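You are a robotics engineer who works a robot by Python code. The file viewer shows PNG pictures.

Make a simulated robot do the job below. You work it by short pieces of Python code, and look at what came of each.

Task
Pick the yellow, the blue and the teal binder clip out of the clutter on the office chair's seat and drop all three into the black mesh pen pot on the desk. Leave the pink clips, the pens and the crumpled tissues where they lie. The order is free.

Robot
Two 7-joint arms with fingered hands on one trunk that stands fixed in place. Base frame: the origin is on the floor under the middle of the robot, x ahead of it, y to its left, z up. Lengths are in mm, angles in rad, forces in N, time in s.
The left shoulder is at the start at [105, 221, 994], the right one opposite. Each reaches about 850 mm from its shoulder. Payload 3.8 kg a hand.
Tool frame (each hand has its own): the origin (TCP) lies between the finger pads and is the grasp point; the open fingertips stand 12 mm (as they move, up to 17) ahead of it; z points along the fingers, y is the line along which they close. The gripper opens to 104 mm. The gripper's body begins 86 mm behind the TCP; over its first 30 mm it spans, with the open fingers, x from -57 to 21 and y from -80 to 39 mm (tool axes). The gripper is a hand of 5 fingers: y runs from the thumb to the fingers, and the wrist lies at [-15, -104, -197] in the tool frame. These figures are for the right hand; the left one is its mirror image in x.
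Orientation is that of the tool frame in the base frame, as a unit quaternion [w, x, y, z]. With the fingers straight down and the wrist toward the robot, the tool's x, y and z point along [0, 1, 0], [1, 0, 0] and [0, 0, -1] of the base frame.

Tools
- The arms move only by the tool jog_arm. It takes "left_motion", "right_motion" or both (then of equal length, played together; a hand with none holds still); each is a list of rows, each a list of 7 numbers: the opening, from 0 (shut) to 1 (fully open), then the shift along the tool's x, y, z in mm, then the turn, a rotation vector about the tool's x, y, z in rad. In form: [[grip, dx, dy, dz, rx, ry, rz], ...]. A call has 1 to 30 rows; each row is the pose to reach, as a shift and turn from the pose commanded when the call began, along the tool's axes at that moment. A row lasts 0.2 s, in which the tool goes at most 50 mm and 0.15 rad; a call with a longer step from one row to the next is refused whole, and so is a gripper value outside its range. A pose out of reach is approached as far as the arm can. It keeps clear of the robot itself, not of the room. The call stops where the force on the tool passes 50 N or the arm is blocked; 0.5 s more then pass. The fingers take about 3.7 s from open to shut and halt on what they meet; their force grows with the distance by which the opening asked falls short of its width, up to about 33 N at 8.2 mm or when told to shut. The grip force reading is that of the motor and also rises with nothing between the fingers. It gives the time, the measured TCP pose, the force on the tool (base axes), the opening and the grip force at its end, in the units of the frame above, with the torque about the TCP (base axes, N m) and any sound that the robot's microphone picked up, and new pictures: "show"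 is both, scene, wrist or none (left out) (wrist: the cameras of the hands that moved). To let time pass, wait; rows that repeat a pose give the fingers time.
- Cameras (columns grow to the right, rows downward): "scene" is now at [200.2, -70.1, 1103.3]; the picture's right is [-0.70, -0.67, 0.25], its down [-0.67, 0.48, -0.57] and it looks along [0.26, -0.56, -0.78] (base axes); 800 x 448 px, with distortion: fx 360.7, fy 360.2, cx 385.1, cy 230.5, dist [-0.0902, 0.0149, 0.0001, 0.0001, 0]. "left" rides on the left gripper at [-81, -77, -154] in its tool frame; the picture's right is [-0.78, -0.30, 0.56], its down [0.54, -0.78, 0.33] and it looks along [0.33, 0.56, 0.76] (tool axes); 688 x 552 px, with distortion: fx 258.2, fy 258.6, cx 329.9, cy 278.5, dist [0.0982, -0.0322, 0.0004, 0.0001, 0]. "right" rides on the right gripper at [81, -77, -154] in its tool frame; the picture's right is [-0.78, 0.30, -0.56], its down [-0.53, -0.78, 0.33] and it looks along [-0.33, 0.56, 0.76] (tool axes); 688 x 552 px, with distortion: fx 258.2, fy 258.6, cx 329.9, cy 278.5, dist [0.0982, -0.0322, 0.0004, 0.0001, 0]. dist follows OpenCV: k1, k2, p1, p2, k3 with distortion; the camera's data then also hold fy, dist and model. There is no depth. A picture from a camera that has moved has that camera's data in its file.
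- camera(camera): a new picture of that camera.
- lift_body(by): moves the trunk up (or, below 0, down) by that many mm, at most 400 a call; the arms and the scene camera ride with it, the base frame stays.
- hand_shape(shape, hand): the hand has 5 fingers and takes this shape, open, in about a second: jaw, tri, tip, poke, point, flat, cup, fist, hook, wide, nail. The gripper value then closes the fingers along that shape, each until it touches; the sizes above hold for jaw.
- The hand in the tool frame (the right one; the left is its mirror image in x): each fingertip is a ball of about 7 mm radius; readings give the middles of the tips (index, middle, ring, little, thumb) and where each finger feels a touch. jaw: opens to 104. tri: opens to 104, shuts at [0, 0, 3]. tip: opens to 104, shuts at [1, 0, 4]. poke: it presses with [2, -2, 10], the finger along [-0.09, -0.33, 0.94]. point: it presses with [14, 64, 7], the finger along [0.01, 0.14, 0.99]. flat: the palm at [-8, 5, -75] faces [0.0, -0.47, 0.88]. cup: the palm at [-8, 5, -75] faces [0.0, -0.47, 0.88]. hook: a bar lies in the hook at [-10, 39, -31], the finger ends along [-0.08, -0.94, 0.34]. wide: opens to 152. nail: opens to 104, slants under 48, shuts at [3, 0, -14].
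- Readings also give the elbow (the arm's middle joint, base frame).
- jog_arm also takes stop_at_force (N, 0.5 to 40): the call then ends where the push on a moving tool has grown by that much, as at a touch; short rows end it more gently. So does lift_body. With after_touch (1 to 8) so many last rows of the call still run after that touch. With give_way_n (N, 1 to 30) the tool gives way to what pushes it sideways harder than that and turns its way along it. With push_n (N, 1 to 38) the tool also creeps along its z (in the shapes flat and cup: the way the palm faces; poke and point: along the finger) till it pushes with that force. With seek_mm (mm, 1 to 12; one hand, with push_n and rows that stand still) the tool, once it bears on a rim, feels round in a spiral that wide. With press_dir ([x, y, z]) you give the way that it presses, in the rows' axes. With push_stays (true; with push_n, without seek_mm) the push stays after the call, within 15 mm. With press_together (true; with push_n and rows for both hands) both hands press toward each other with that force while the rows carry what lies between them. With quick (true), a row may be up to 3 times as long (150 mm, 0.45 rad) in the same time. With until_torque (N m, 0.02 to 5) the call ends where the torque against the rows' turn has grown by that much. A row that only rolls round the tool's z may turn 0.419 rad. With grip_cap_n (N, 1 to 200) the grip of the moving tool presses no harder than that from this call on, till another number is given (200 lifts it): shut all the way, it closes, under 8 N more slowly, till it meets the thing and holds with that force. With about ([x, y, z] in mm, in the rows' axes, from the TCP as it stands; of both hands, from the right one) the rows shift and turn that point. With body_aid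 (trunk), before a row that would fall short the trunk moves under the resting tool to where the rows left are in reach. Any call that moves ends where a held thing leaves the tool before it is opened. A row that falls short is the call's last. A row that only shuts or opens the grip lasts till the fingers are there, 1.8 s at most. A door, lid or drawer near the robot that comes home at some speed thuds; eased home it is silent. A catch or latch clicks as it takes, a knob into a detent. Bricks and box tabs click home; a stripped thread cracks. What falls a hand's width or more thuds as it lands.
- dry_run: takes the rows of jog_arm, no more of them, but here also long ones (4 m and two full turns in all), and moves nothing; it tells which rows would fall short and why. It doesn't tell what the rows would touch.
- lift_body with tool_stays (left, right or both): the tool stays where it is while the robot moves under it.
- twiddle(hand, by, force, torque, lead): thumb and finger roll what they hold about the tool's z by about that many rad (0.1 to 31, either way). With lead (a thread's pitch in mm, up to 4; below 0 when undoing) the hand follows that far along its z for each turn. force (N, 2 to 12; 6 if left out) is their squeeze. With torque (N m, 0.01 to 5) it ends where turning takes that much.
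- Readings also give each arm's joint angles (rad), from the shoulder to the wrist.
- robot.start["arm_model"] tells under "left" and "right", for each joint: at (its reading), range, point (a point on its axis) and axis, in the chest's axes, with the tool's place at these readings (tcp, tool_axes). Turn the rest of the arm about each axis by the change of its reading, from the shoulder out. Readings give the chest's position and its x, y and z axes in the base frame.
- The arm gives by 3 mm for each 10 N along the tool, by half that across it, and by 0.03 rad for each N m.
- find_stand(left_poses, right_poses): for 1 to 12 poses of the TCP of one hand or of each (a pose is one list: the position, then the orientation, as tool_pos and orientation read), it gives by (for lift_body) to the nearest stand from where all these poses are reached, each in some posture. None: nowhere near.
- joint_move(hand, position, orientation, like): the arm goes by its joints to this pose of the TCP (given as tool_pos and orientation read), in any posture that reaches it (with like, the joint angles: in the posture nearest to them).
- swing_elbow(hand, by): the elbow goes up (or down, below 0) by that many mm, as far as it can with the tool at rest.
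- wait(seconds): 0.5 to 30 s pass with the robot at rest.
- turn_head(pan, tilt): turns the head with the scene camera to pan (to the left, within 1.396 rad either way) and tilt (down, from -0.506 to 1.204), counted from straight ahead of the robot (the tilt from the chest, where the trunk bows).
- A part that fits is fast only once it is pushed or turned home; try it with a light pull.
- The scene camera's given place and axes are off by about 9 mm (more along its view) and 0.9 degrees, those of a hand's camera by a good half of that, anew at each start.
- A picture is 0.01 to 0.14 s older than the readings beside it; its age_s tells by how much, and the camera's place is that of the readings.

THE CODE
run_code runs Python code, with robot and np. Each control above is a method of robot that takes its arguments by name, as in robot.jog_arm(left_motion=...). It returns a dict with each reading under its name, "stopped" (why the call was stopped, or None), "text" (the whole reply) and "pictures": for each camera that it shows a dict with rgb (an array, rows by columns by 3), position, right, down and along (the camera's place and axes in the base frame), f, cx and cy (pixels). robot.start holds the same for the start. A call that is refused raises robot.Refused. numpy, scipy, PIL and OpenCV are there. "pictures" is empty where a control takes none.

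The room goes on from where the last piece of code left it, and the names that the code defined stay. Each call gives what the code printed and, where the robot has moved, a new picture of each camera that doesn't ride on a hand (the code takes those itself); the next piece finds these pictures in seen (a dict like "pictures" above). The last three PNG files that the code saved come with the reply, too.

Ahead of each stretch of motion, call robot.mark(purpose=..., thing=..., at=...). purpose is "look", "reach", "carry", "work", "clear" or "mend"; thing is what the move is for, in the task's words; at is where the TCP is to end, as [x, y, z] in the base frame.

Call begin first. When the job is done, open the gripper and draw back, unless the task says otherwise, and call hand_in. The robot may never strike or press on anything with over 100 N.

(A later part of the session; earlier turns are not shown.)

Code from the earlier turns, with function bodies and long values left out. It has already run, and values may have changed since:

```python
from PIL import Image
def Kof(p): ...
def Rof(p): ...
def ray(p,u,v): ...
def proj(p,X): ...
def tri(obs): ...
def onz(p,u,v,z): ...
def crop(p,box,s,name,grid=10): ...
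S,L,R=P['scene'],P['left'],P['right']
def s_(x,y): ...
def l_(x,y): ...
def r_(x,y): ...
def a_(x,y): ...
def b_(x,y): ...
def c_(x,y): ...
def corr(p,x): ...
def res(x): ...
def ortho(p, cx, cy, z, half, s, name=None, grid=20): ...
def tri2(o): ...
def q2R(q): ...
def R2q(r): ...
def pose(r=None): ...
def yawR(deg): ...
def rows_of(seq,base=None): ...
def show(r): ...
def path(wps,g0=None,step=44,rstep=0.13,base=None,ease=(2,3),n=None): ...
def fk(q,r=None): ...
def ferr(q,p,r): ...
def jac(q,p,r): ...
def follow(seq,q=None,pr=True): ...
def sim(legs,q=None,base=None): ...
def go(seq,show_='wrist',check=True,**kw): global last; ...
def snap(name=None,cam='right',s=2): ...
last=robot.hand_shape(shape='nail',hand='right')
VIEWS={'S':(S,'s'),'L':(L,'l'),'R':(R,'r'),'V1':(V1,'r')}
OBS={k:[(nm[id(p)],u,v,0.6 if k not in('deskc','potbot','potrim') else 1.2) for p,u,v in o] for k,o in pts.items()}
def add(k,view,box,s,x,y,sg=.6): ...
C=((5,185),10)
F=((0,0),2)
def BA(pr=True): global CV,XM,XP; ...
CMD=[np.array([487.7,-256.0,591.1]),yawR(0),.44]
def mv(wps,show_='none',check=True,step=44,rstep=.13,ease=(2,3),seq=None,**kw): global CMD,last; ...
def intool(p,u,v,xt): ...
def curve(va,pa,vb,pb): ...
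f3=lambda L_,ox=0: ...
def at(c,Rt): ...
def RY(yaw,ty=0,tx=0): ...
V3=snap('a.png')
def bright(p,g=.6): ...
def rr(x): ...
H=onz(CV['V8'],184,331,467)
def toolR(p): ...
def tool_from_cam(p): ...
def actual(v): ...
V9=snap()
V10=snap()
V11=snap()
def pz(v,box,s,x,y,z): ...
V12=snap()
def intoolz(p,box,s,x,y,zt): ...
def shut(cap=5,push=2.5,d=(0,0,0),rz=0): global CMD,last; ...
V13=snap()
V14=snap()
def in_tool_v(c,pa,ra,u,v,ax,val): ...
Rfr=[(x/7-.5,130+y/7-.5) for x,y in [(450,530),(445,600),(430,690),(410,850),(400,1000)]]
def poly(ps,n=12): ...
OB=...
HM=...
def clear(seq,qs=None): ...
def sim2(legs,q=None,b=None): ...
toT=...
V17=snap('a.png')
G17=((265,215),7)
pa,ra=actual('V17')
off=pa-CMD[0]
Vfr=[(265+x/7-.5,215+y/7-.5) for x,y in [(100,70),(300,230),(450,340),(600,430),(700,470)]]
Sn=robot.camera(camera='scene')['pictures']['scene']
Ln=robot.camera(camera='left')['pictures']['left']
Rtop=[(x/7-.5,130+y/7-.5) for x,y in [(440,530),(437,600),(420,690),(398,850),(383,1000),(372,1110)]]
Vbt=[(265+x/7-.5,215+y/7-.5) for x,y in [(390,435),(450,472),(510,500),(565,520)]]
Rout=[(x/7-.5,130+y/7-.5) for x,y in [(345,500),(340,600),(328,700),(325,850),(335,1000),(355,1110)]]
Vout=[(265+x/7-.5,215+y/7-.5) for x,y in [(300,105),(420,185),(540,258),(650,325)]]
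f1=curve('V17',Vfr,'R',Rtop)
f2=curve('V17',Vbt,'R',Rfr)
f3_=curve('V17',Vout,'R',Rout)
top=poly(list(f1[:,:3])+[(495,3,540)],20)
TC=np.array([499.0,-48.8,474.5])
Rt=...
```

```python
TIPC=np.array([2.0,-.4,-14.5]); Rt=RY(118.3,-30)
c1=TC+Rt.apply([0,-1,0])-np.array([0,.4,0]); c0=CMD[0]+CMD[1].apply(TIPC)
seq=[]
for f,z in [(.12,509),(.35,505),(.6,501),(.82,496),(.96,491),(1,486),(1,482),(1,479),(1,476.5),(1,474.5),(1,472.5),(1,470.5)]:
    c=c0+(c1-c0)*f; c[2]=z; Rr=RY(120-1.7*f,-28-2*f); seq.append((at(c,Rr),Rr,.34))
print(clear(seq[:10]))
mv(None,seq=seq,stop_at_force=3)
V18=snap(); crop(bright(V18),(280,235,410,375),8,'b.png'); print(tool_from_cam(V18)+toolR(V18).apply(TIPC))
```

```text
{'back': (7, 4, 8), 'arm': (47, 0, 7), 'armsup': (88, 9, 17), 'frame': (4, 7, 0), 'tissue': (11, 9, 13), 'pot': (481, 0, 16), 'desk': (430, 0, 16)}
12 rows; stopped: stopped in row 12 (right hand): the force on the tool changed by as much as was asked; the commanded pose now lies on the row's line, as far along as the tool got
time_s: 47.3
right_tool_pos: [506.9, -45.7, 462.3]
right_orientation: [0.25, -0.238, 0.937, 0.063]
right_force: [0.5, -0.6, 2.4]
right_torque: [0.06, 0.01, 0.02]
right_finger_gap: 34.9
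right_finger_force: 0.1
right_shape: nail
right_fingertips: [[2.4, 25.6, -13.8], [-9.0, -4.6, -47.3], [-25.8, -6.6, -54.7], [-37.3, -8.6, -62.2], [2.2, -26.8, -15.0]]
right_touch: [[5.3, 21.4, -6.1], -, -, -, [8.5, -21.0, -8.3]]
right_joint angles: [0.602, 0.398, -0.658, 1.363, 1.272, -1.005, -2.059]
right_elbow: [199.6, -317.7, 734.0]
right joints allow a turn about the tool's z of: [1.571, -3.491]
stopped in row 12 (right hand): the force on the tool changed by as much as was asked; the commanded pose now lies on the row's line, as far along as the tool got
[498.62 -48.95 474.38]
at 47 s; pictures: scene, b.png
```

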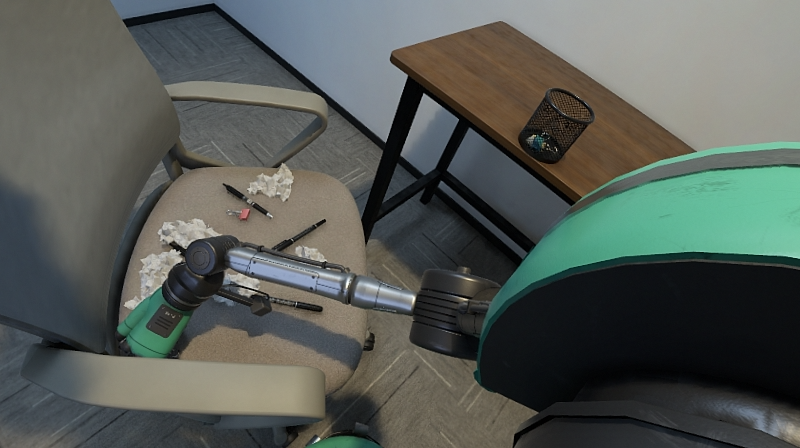

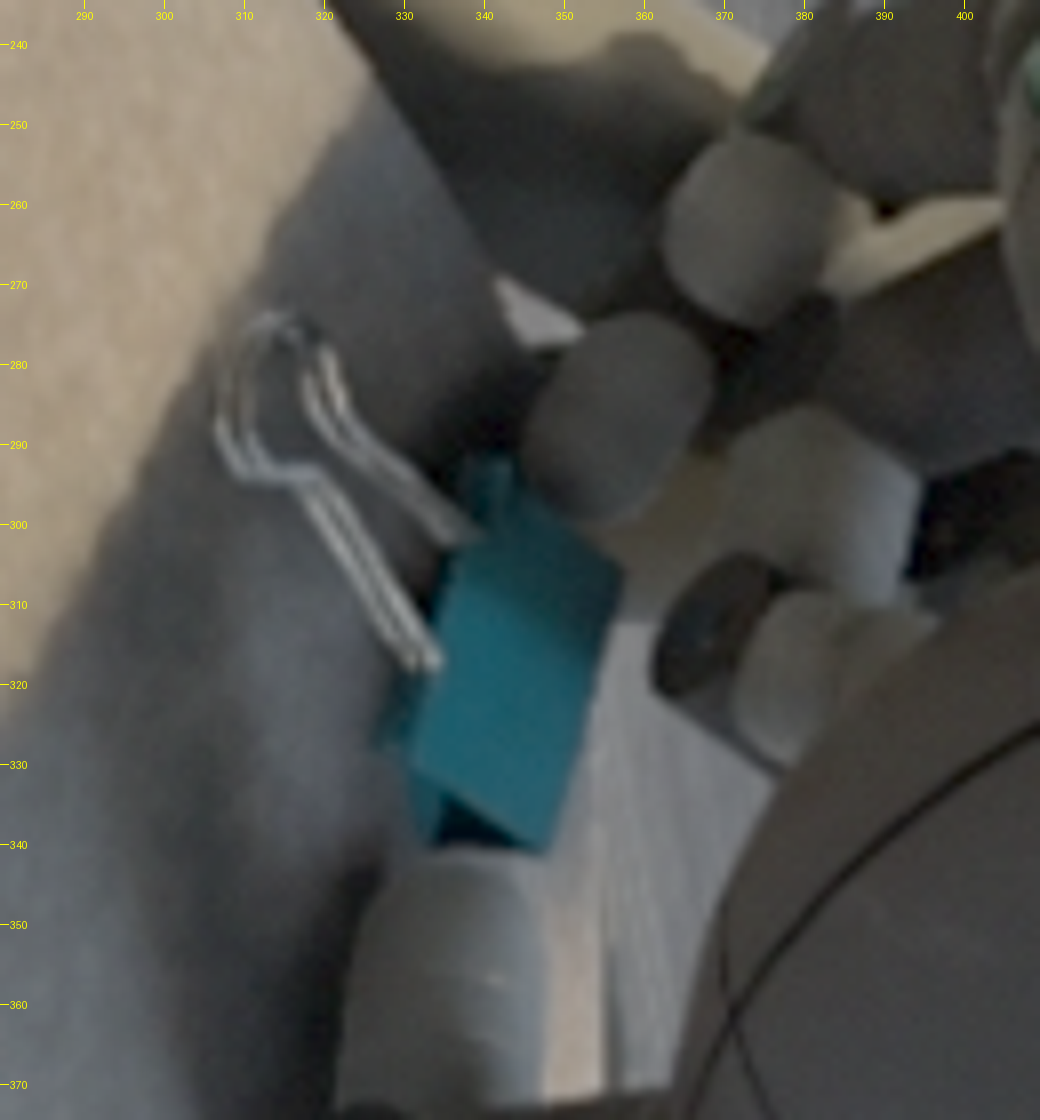

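```python
G18=((280,235),8); c18=corr(V18,XM[2]); tc=tool_from_cam(V18)+toolR(V18).apply(TIPC)
vv=np.array([.88,.474,0]); uu=np.array([-.474,.88,0]); rel=[]
for x_,y_ in [(626,572),(547,852)]:
    X=onz(c18,280+x_/8-.5,235+y_/8-.5,tc[2]+2.8)-tc; rel.append((X@vv,X@uu))
rel=np.array(rel); print(rel)
dv=float(np.clip(rel[:,0].mean()-4.5,-1.5,1.5)); du=float(np.clip(rel[:,1].mean(),-1,1))
CMD[0]=np.array([seq[-1][0][0],seq[-1][0][1],462.3])
shut(push=2,d=[float(v) for v in CMD[1].inv().apply(dv*vv+du*uu)])
V19=snap(); crop(bright(V19),(280,235,410,375),8,'b.png');
```

```text
[[  6.38  14.97]
 [  6.45 -12.65]]
None
time_s: 48.2
right_tool_pos: [507.1, -42.8, 462.9]
right_orientation: [0.25, -0.237, 0.937, 0.064]
right_force: [-0.7, 2.2, 3.9]
right_torque: [0.02, 0.03, -0.03]
right_finger_gap: 25.9
right_finger_force: 5.1
right_shape: nail
right_fingertips: [[2.5, 20.1, -13.1], [-9.0, -4.6, -47.3], [-25.8, -6.6, -54.7], [-37.3, -8.6, -62.2], [2.6, -21.1, -15.4]]
right_touch: [[4.7, 15.7, -7.9], -, -, -, [2.4, -14.0, -15.6]]
right_joint angles: [0.604, 0.393, -0.66, 1.363, 1.271, -1.005, -2.054]
right_elbow: [199.0, -315.5, 734.3]
right joints allow a turn about the tool's z of: [1.571, -3.316]
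at 48 s; pictures: scene, b.png
```

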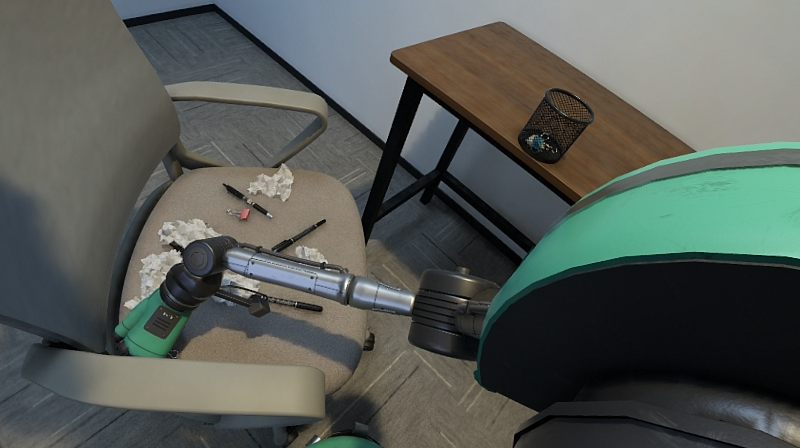

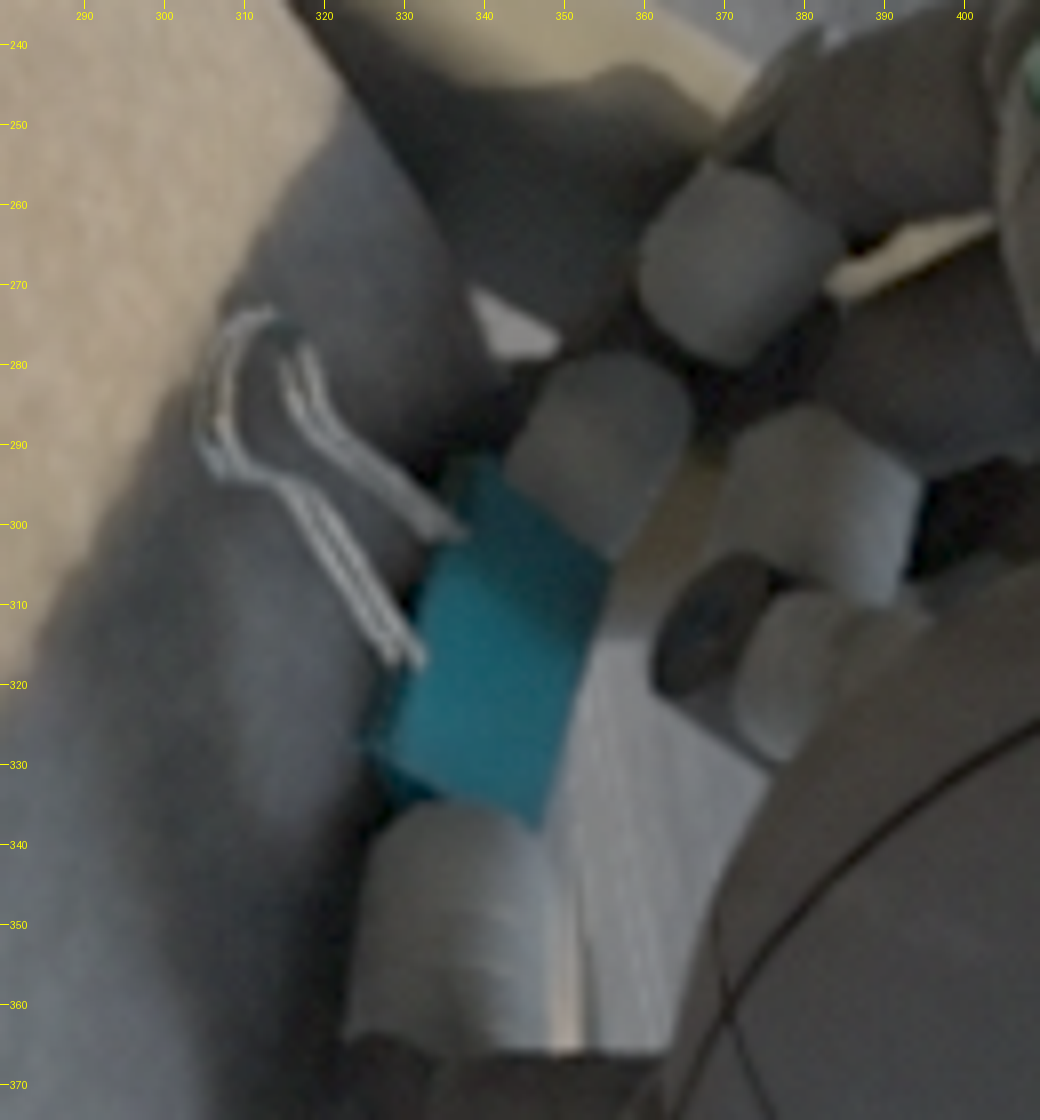

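```python
robot.mark(purpose='carry',thing='teal binder clip',at=[282,-726,840])
pb=CMD[0].copy(); Rb=CMD[1]
seq=[(pb+np.array(d),Rb,0) for d in [(0,-.5,3),(-1,-2,8),(-3,-6,16),(-7,-13,25),(-12,-25,35),(-16,-38,44)]]
print(clear(seq))
mv(None,seq=seq)
V20=snap(); crop(bright(V20),(280,235,410,375),8,'b.png');
```

```text
{'back': (9, 1, 8), 'arm': (51, 4, 7), 'armsup': (89, 0, 17), 'frame': (3, 0, 0), 'tissue': (12, 0, 13), 'pot': (458, 5, 16), 'desk': (409, 5, 16)}
6 rows; stopped: None
time_s: 49.9
right_tool_pos: [492.0, -82.0, 505.2]
right_orientation: [0.25, -0.237, 0.937, 0.063]
right_force: [-0.2, 0.4, 0.4]
right_torque: [-0.01, 0.02, 0.02]
right_finger_gap: 23.1
right_finger_force: 3.3
right_shape: nail
right_fingertips: [[2.4, 19.1, -14.4], [-9.6, -2.5, -54.1], [-24.6, -6.3, -61.8], [-35.7, -6.5, -66.8], [2.1, -20.1, -15.3]]
right_touch: [[0.4, 13.8, -13.1], -, -, -, [2.4, -14.6, -14.9]]
right_joint angles: [0.529, 0.55, -0.593, 1.595, 1.309, -1.065, -1.97]
right_elbow: [173.1, -361.1, 746.7]
right joints allow a turn about the tool's z of: [1.571, -3.491]
at 50 s; pictures: scene, b.png
```

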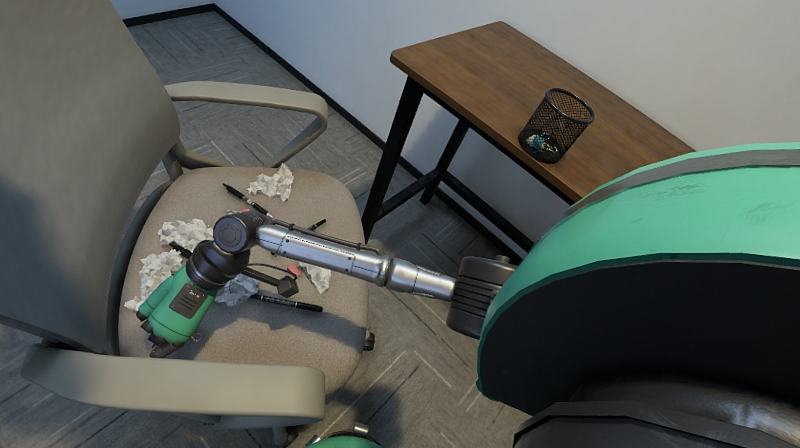

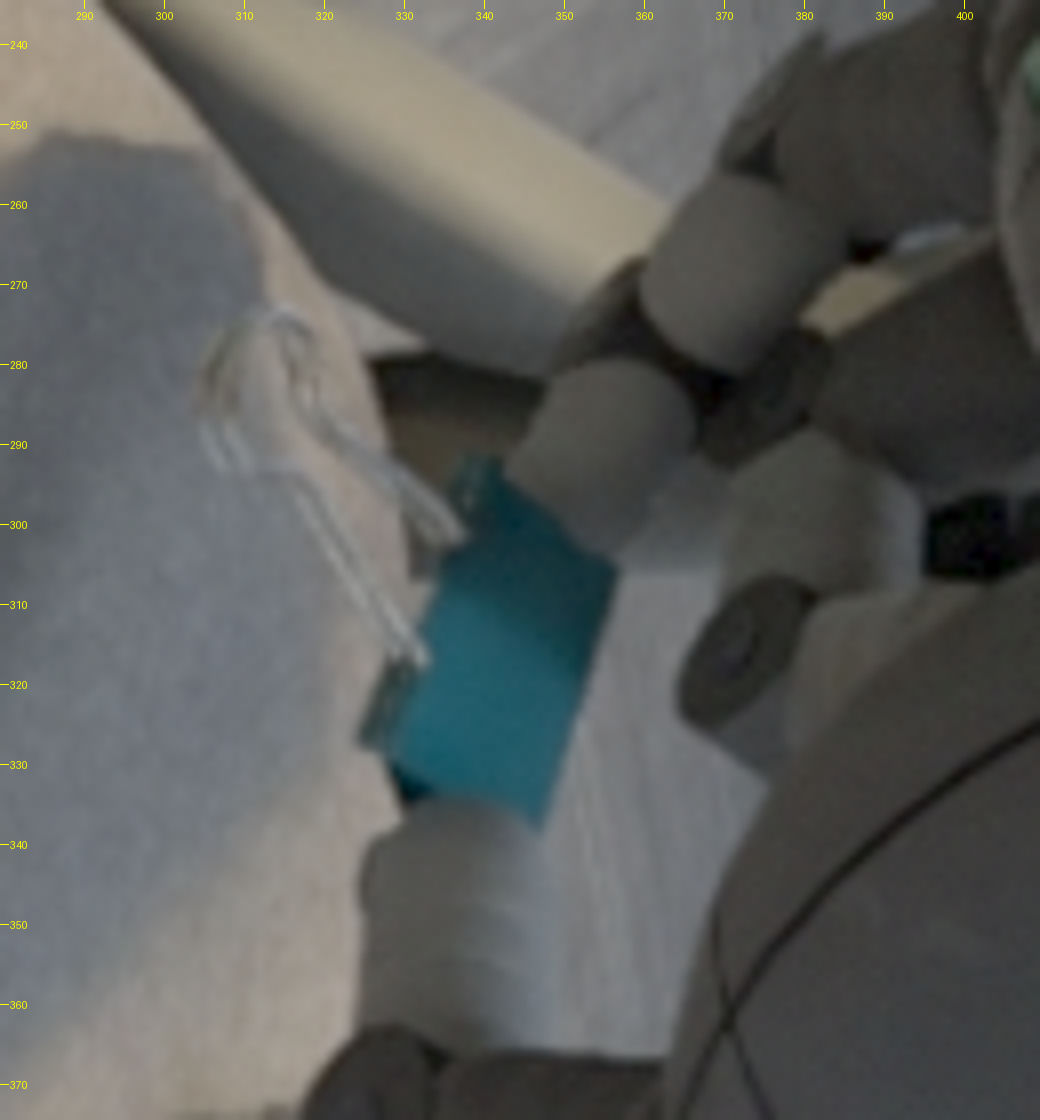

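```python
w=[((466,-200,590),RY(98,-21),0),((422,-410,725),RY(53,-6),0),((325,-630,875),yawR(8),0),((284,-719,866),yawR(-5),0),((282.5,-726,833),yawR(-5),0)]
sim2([('carry',w)])
sq=path(w,base=(CMD[0],CMD[1]),g0=0,step=42,ease=(2,4))
print(len(sq),[round(float(np.linalg.norm(OB['pot']-(p+r.apply([32,0,11])),axis=1).min())) for p,r,g in sq][-10:])
robot.mark(purpose='carry',thing='teal binder clip',at=[282,-726,833])
mv(None,seq=sq)
V21=snap(); crop(bright(V21),(210,210,430,430),5,'a.png');
```

```text
carry 22 q [-0.37  0.99  1.48  1.37  1.4  -1.59 -0.71] elbow [  17. -481.  890.] err 0.2 margin [0.77 0.98 1.03 0.43 1.24 0.31 1.08] maxdq 0.2
    {'back': (50, 0, 8), 'arm': (52, 0, 5), 'armsup': (101, 0, 17), 'frame': (61, 0, 0), 'tissue': (36, 0, 13), 'pot': (8, 21, 0), 'desk': (113, 21, 13)}
23 [209, 175, 142, 108, 72, 37, 23, 25, 25, 29]
23 rows; stopped: None
time_s: 55.0
right_tool_pos: [282.9, -725.1, 830.1]
right_orientation: [0.0, 0.737, 0.675, -0.001]
right_force: [1.3, -0.3, 0.6]
right_torque: [0.01, 0.03, -0.03]
right_finger_gap: 23.1
right_finger_force: 3.0
right_shape: nail
right_fingertips: [[2.0, 19.3, -13.4], [-9.6, -2.5, -54.1], [-24.6, -6.3, -61.8], [-37.8, -7.1, -66.9], [2.1, -20.1, -15.3]]
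right_touch: [[1.4, 14.1, -12.6], -, -, -, [1.2, -14.0, -15.4]]
right_joint angles: [-0.368, 0.984, 1.478, 1.379, 1.396, -1.599, -0.712]
right_elbow: [19.0, -477.9, 886.7]
right joints allow a turn about the tool's z of: [2.269, -1.047]
at 55 s; pictures: scene, a.png
```

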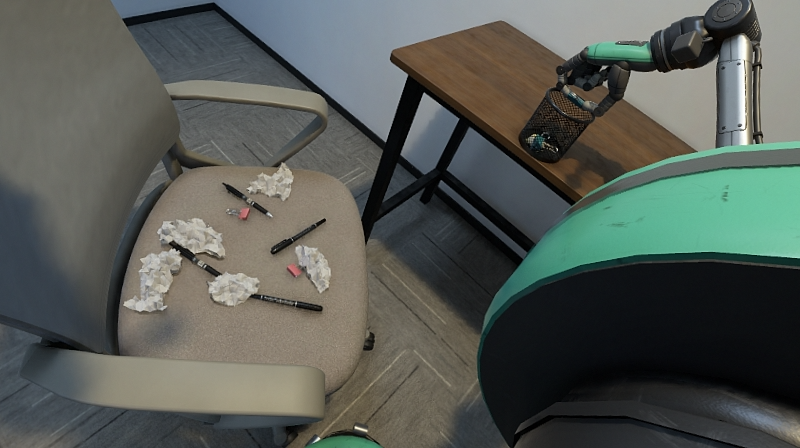

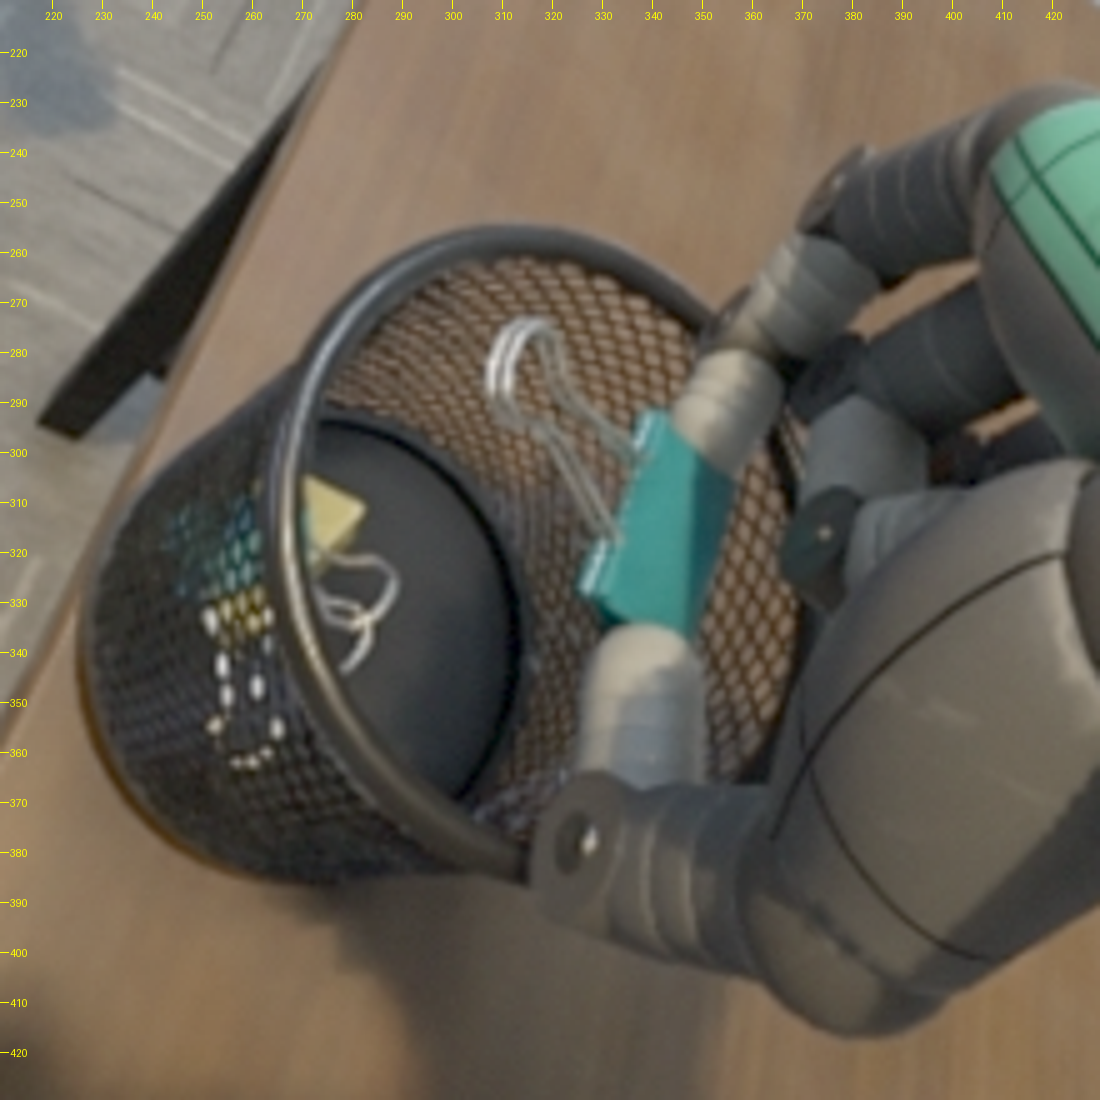

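```python
robot.mark(purpose='clear',thing='teal binder clip',at=[335,-690,965])
mv(None,seq=[(CMD[0],CMD[1],.42)],check=False)
V22=snap(); crop(bright(V22),(210,210,430,430),5,'a.png')
if 'right_touch' not in last['text']:
    mv([((288,-724,880),yawR(-5),.55),((335,-690,965),yawR(-5),1)],step=30,ease=(2,3))
    V23=snap(); u,v=proj(corr(V23,XM[2]),[283,-716,780])[0].astype(int); crop(bright(V23),(u-70,v-70,u+70,v+70),7,'b.png')
Sn=robot.camera(camera='scene')['pictures']['scene']
Image.fromarray(np.hstack([S['rgb'][140:400,100:400],Sn['rgb'][140:400,100:400]])).resize((1500,650),Image.BICUBIC).save('c.png')
```

```text
1 rows; stopped: None
time_s: 56.5
right_tool_pos: [282.8, -725.2, 830.3]
right_orientation: [0.001, 0.737, 0.676, -0.001]
right_force: [-0.7, -0.5, 0.3]
right_mean force: [0.03, -0.35, -0.04]
right_torque: [-0.02, 0.03, 0.06]
right_finger_gap: 43.9
right_finger_force: 0.1
right_shape: nail
right_fingertips: [[0.5, 29.5, -13.9], [-8.3, -4.2, -47.0], [-25.1, -6.5, -56.3], [-37.4, -6.9, -63.6], [1.5, -30.0, -14.7]]
right_joint angles: [-0.367, 0.983, 1.48, 1.381, 1.396, -1.599, -0.712]
right_elbow: [17.7, -479.0, 887.6]
right joints allow a turn about the tool's z of: [2.269, -1.047]
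8 rows; stopped: None
time_s: 58.6
right_tool_pos: [334.6, -690.5, 964.4]
right_orientation: [0.001, 0.737, 0.676, -0.001]
right_force: [0.5, -0.9, 0.0]
right_torque: [-0.01, -0.02, -0.02]
right_finger_gap: 93.6
right_finger_force: 0.1
right_shape: nail
right_fingertips: [[-0.6, 54.3, 4.4], [-8.3, -4.2, -47.0], [-25.0, -7.1, -55.2], [-36.0, -8.6, -62.1], [0.0, -59.4, 1.1]]
right_joint angles: [-0.337, 1.258, 1.597, 1.37, 1.393, -1.784, -0.475]
right_elbow: [65.4, -504.9, 948.3]
right joints allow a turn about the tool's z of: [1.571, -0.698]
at 61 s; pictures: scene, a.png, b.png, c.png
```

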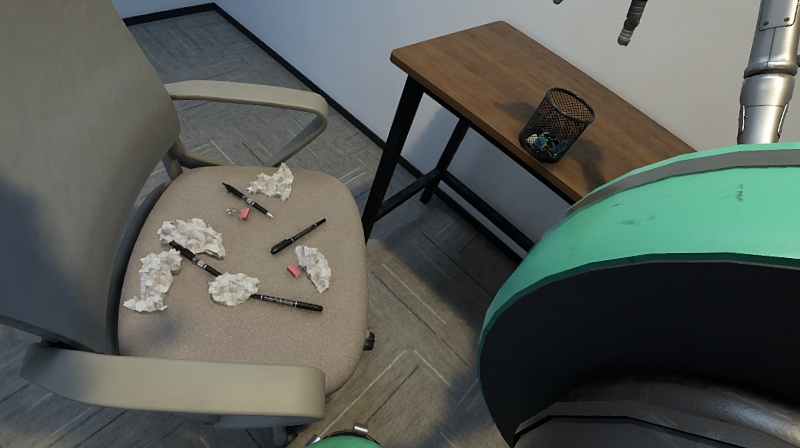

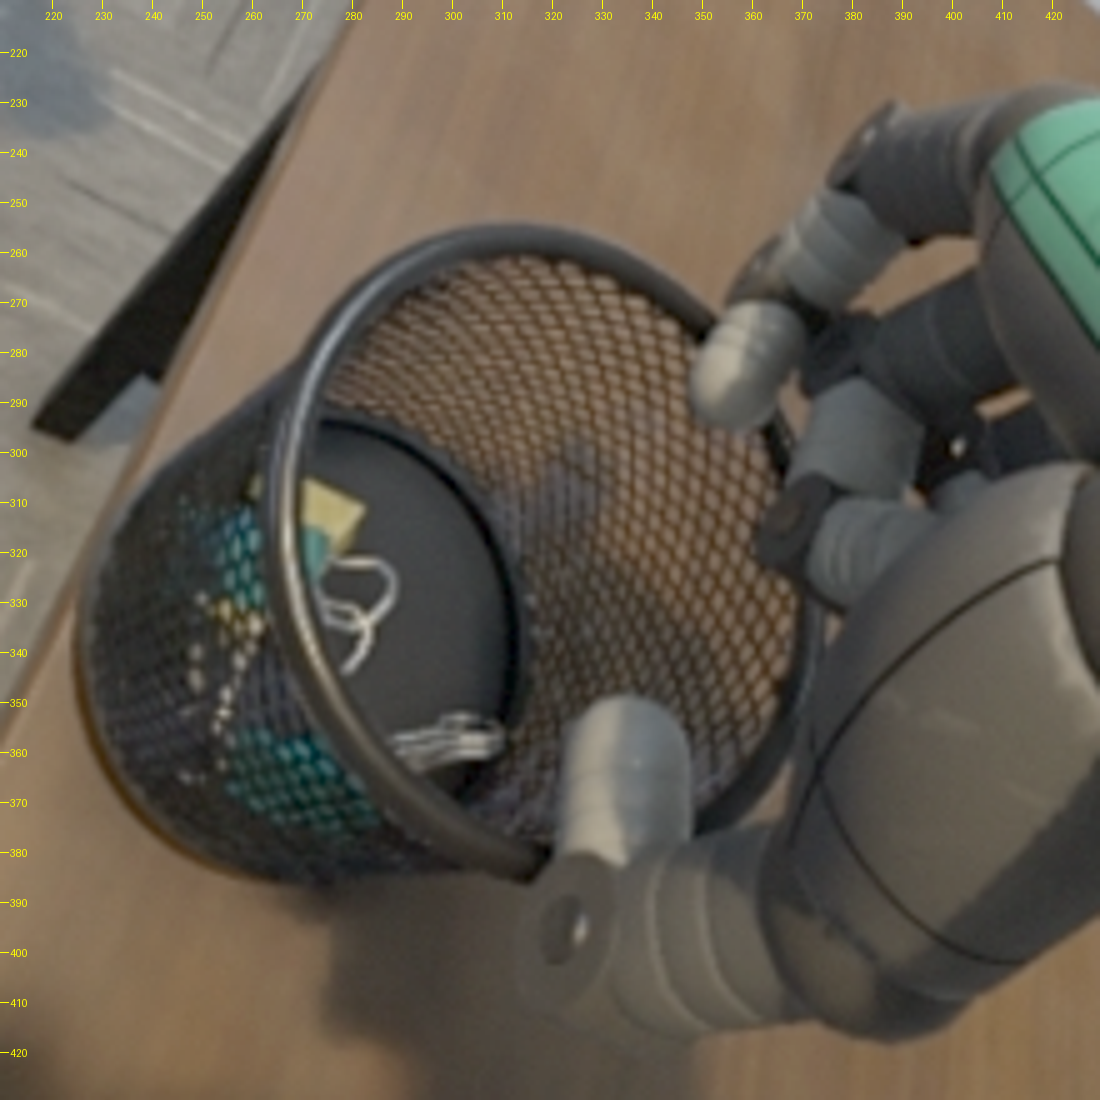

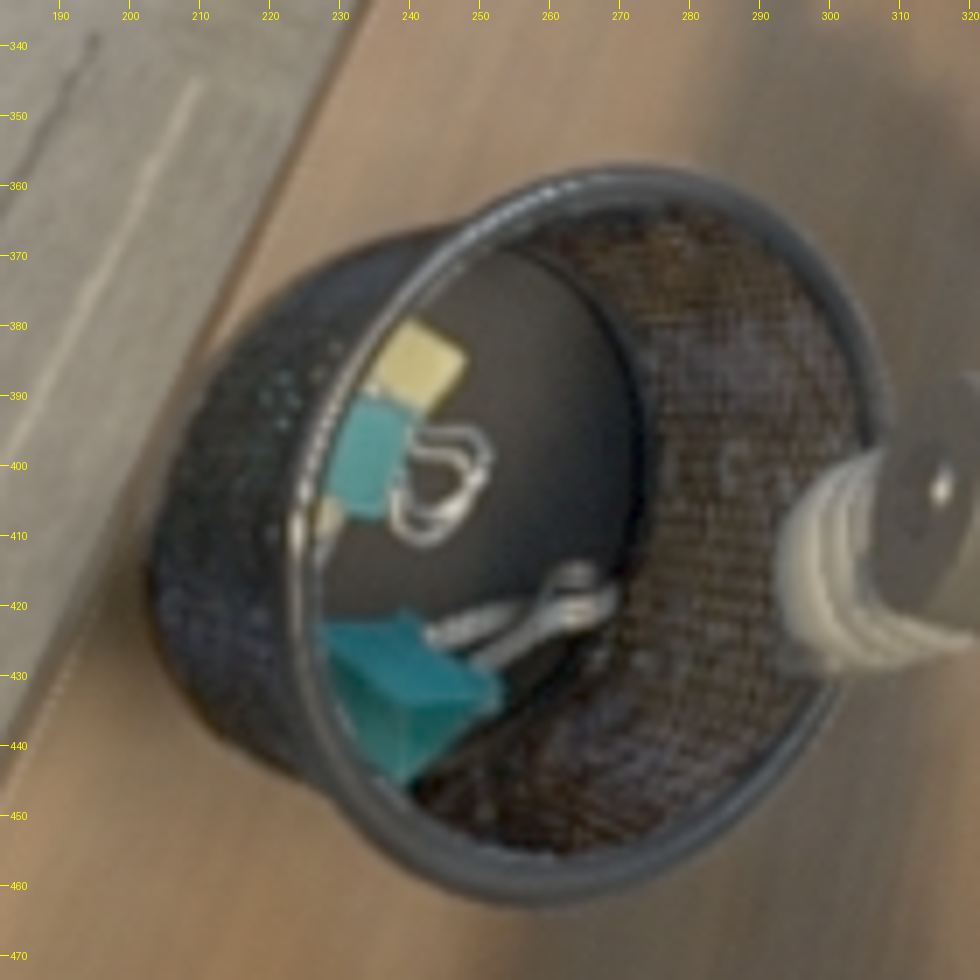

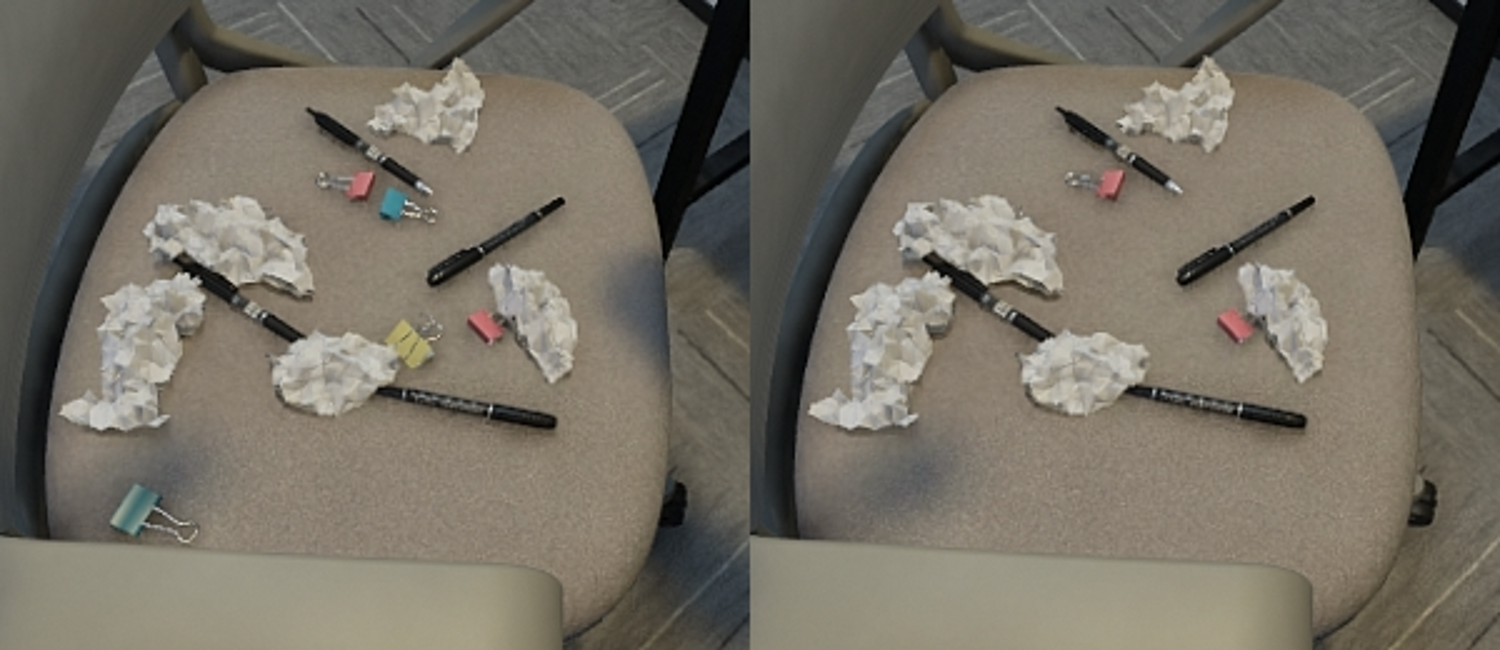

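```python
ims=[]
for p in [V9,V10,V11,V12,V13,V14,V23,V3]:
    p=bright(corr(p,XM[2]),.8); Hh=H+[0,15,0]
    u,v=proj(p,Hh)[0]; h=int(p['f']*60/((Hh-p['position'])@p['along']))
    ims.append(np.array(Image.fromarray(p['rgb']).crop((int(u)-h,int(v)-h,int(u)+h,int(v)+h)).resize((370,370),Image.BICUBIC)))
Image.fromarray(np.vstack([np.hstack(ims[:4]),np.hstack(ims[4:])])).save('a.png')
```

```text
at 61 s; pictures: a.png
```

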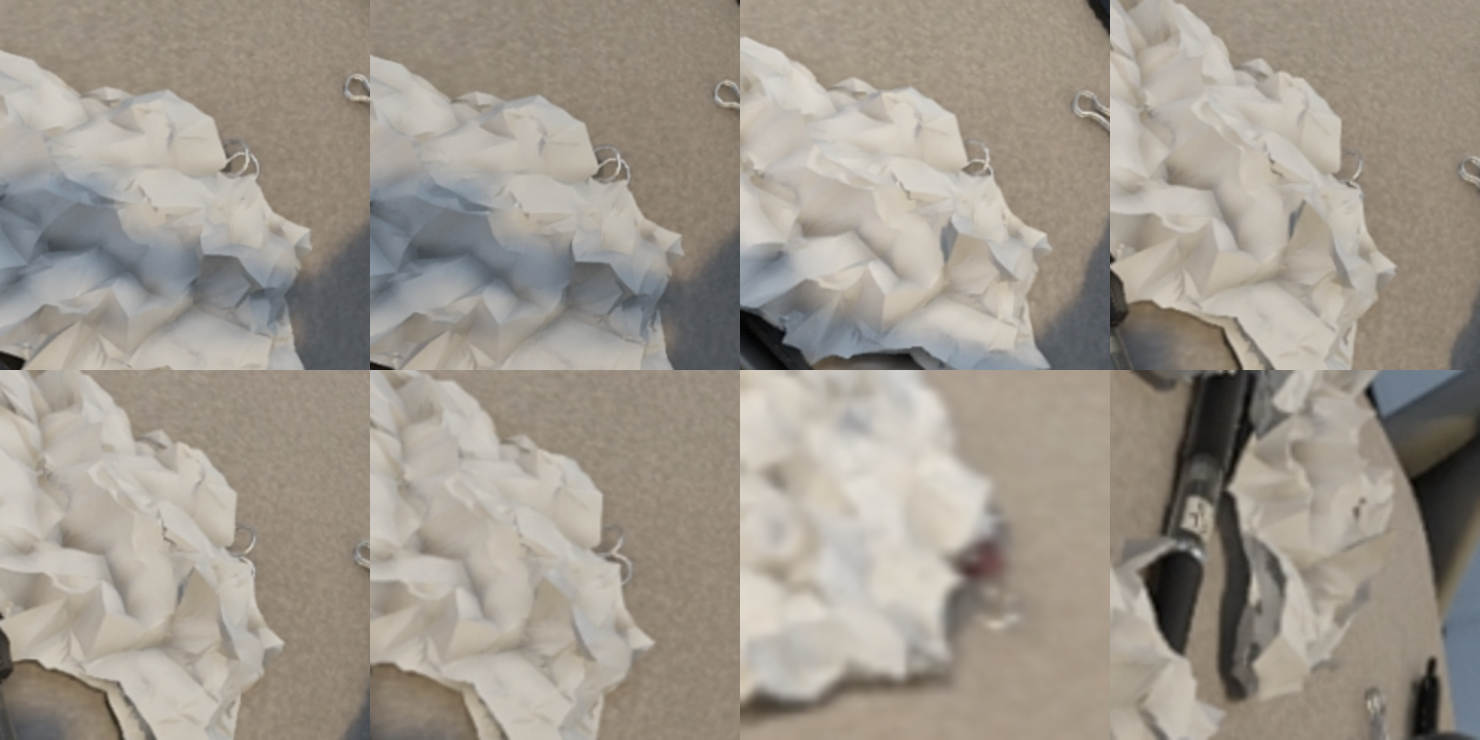

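Request:
hand_in()

```text
Handed in.
```

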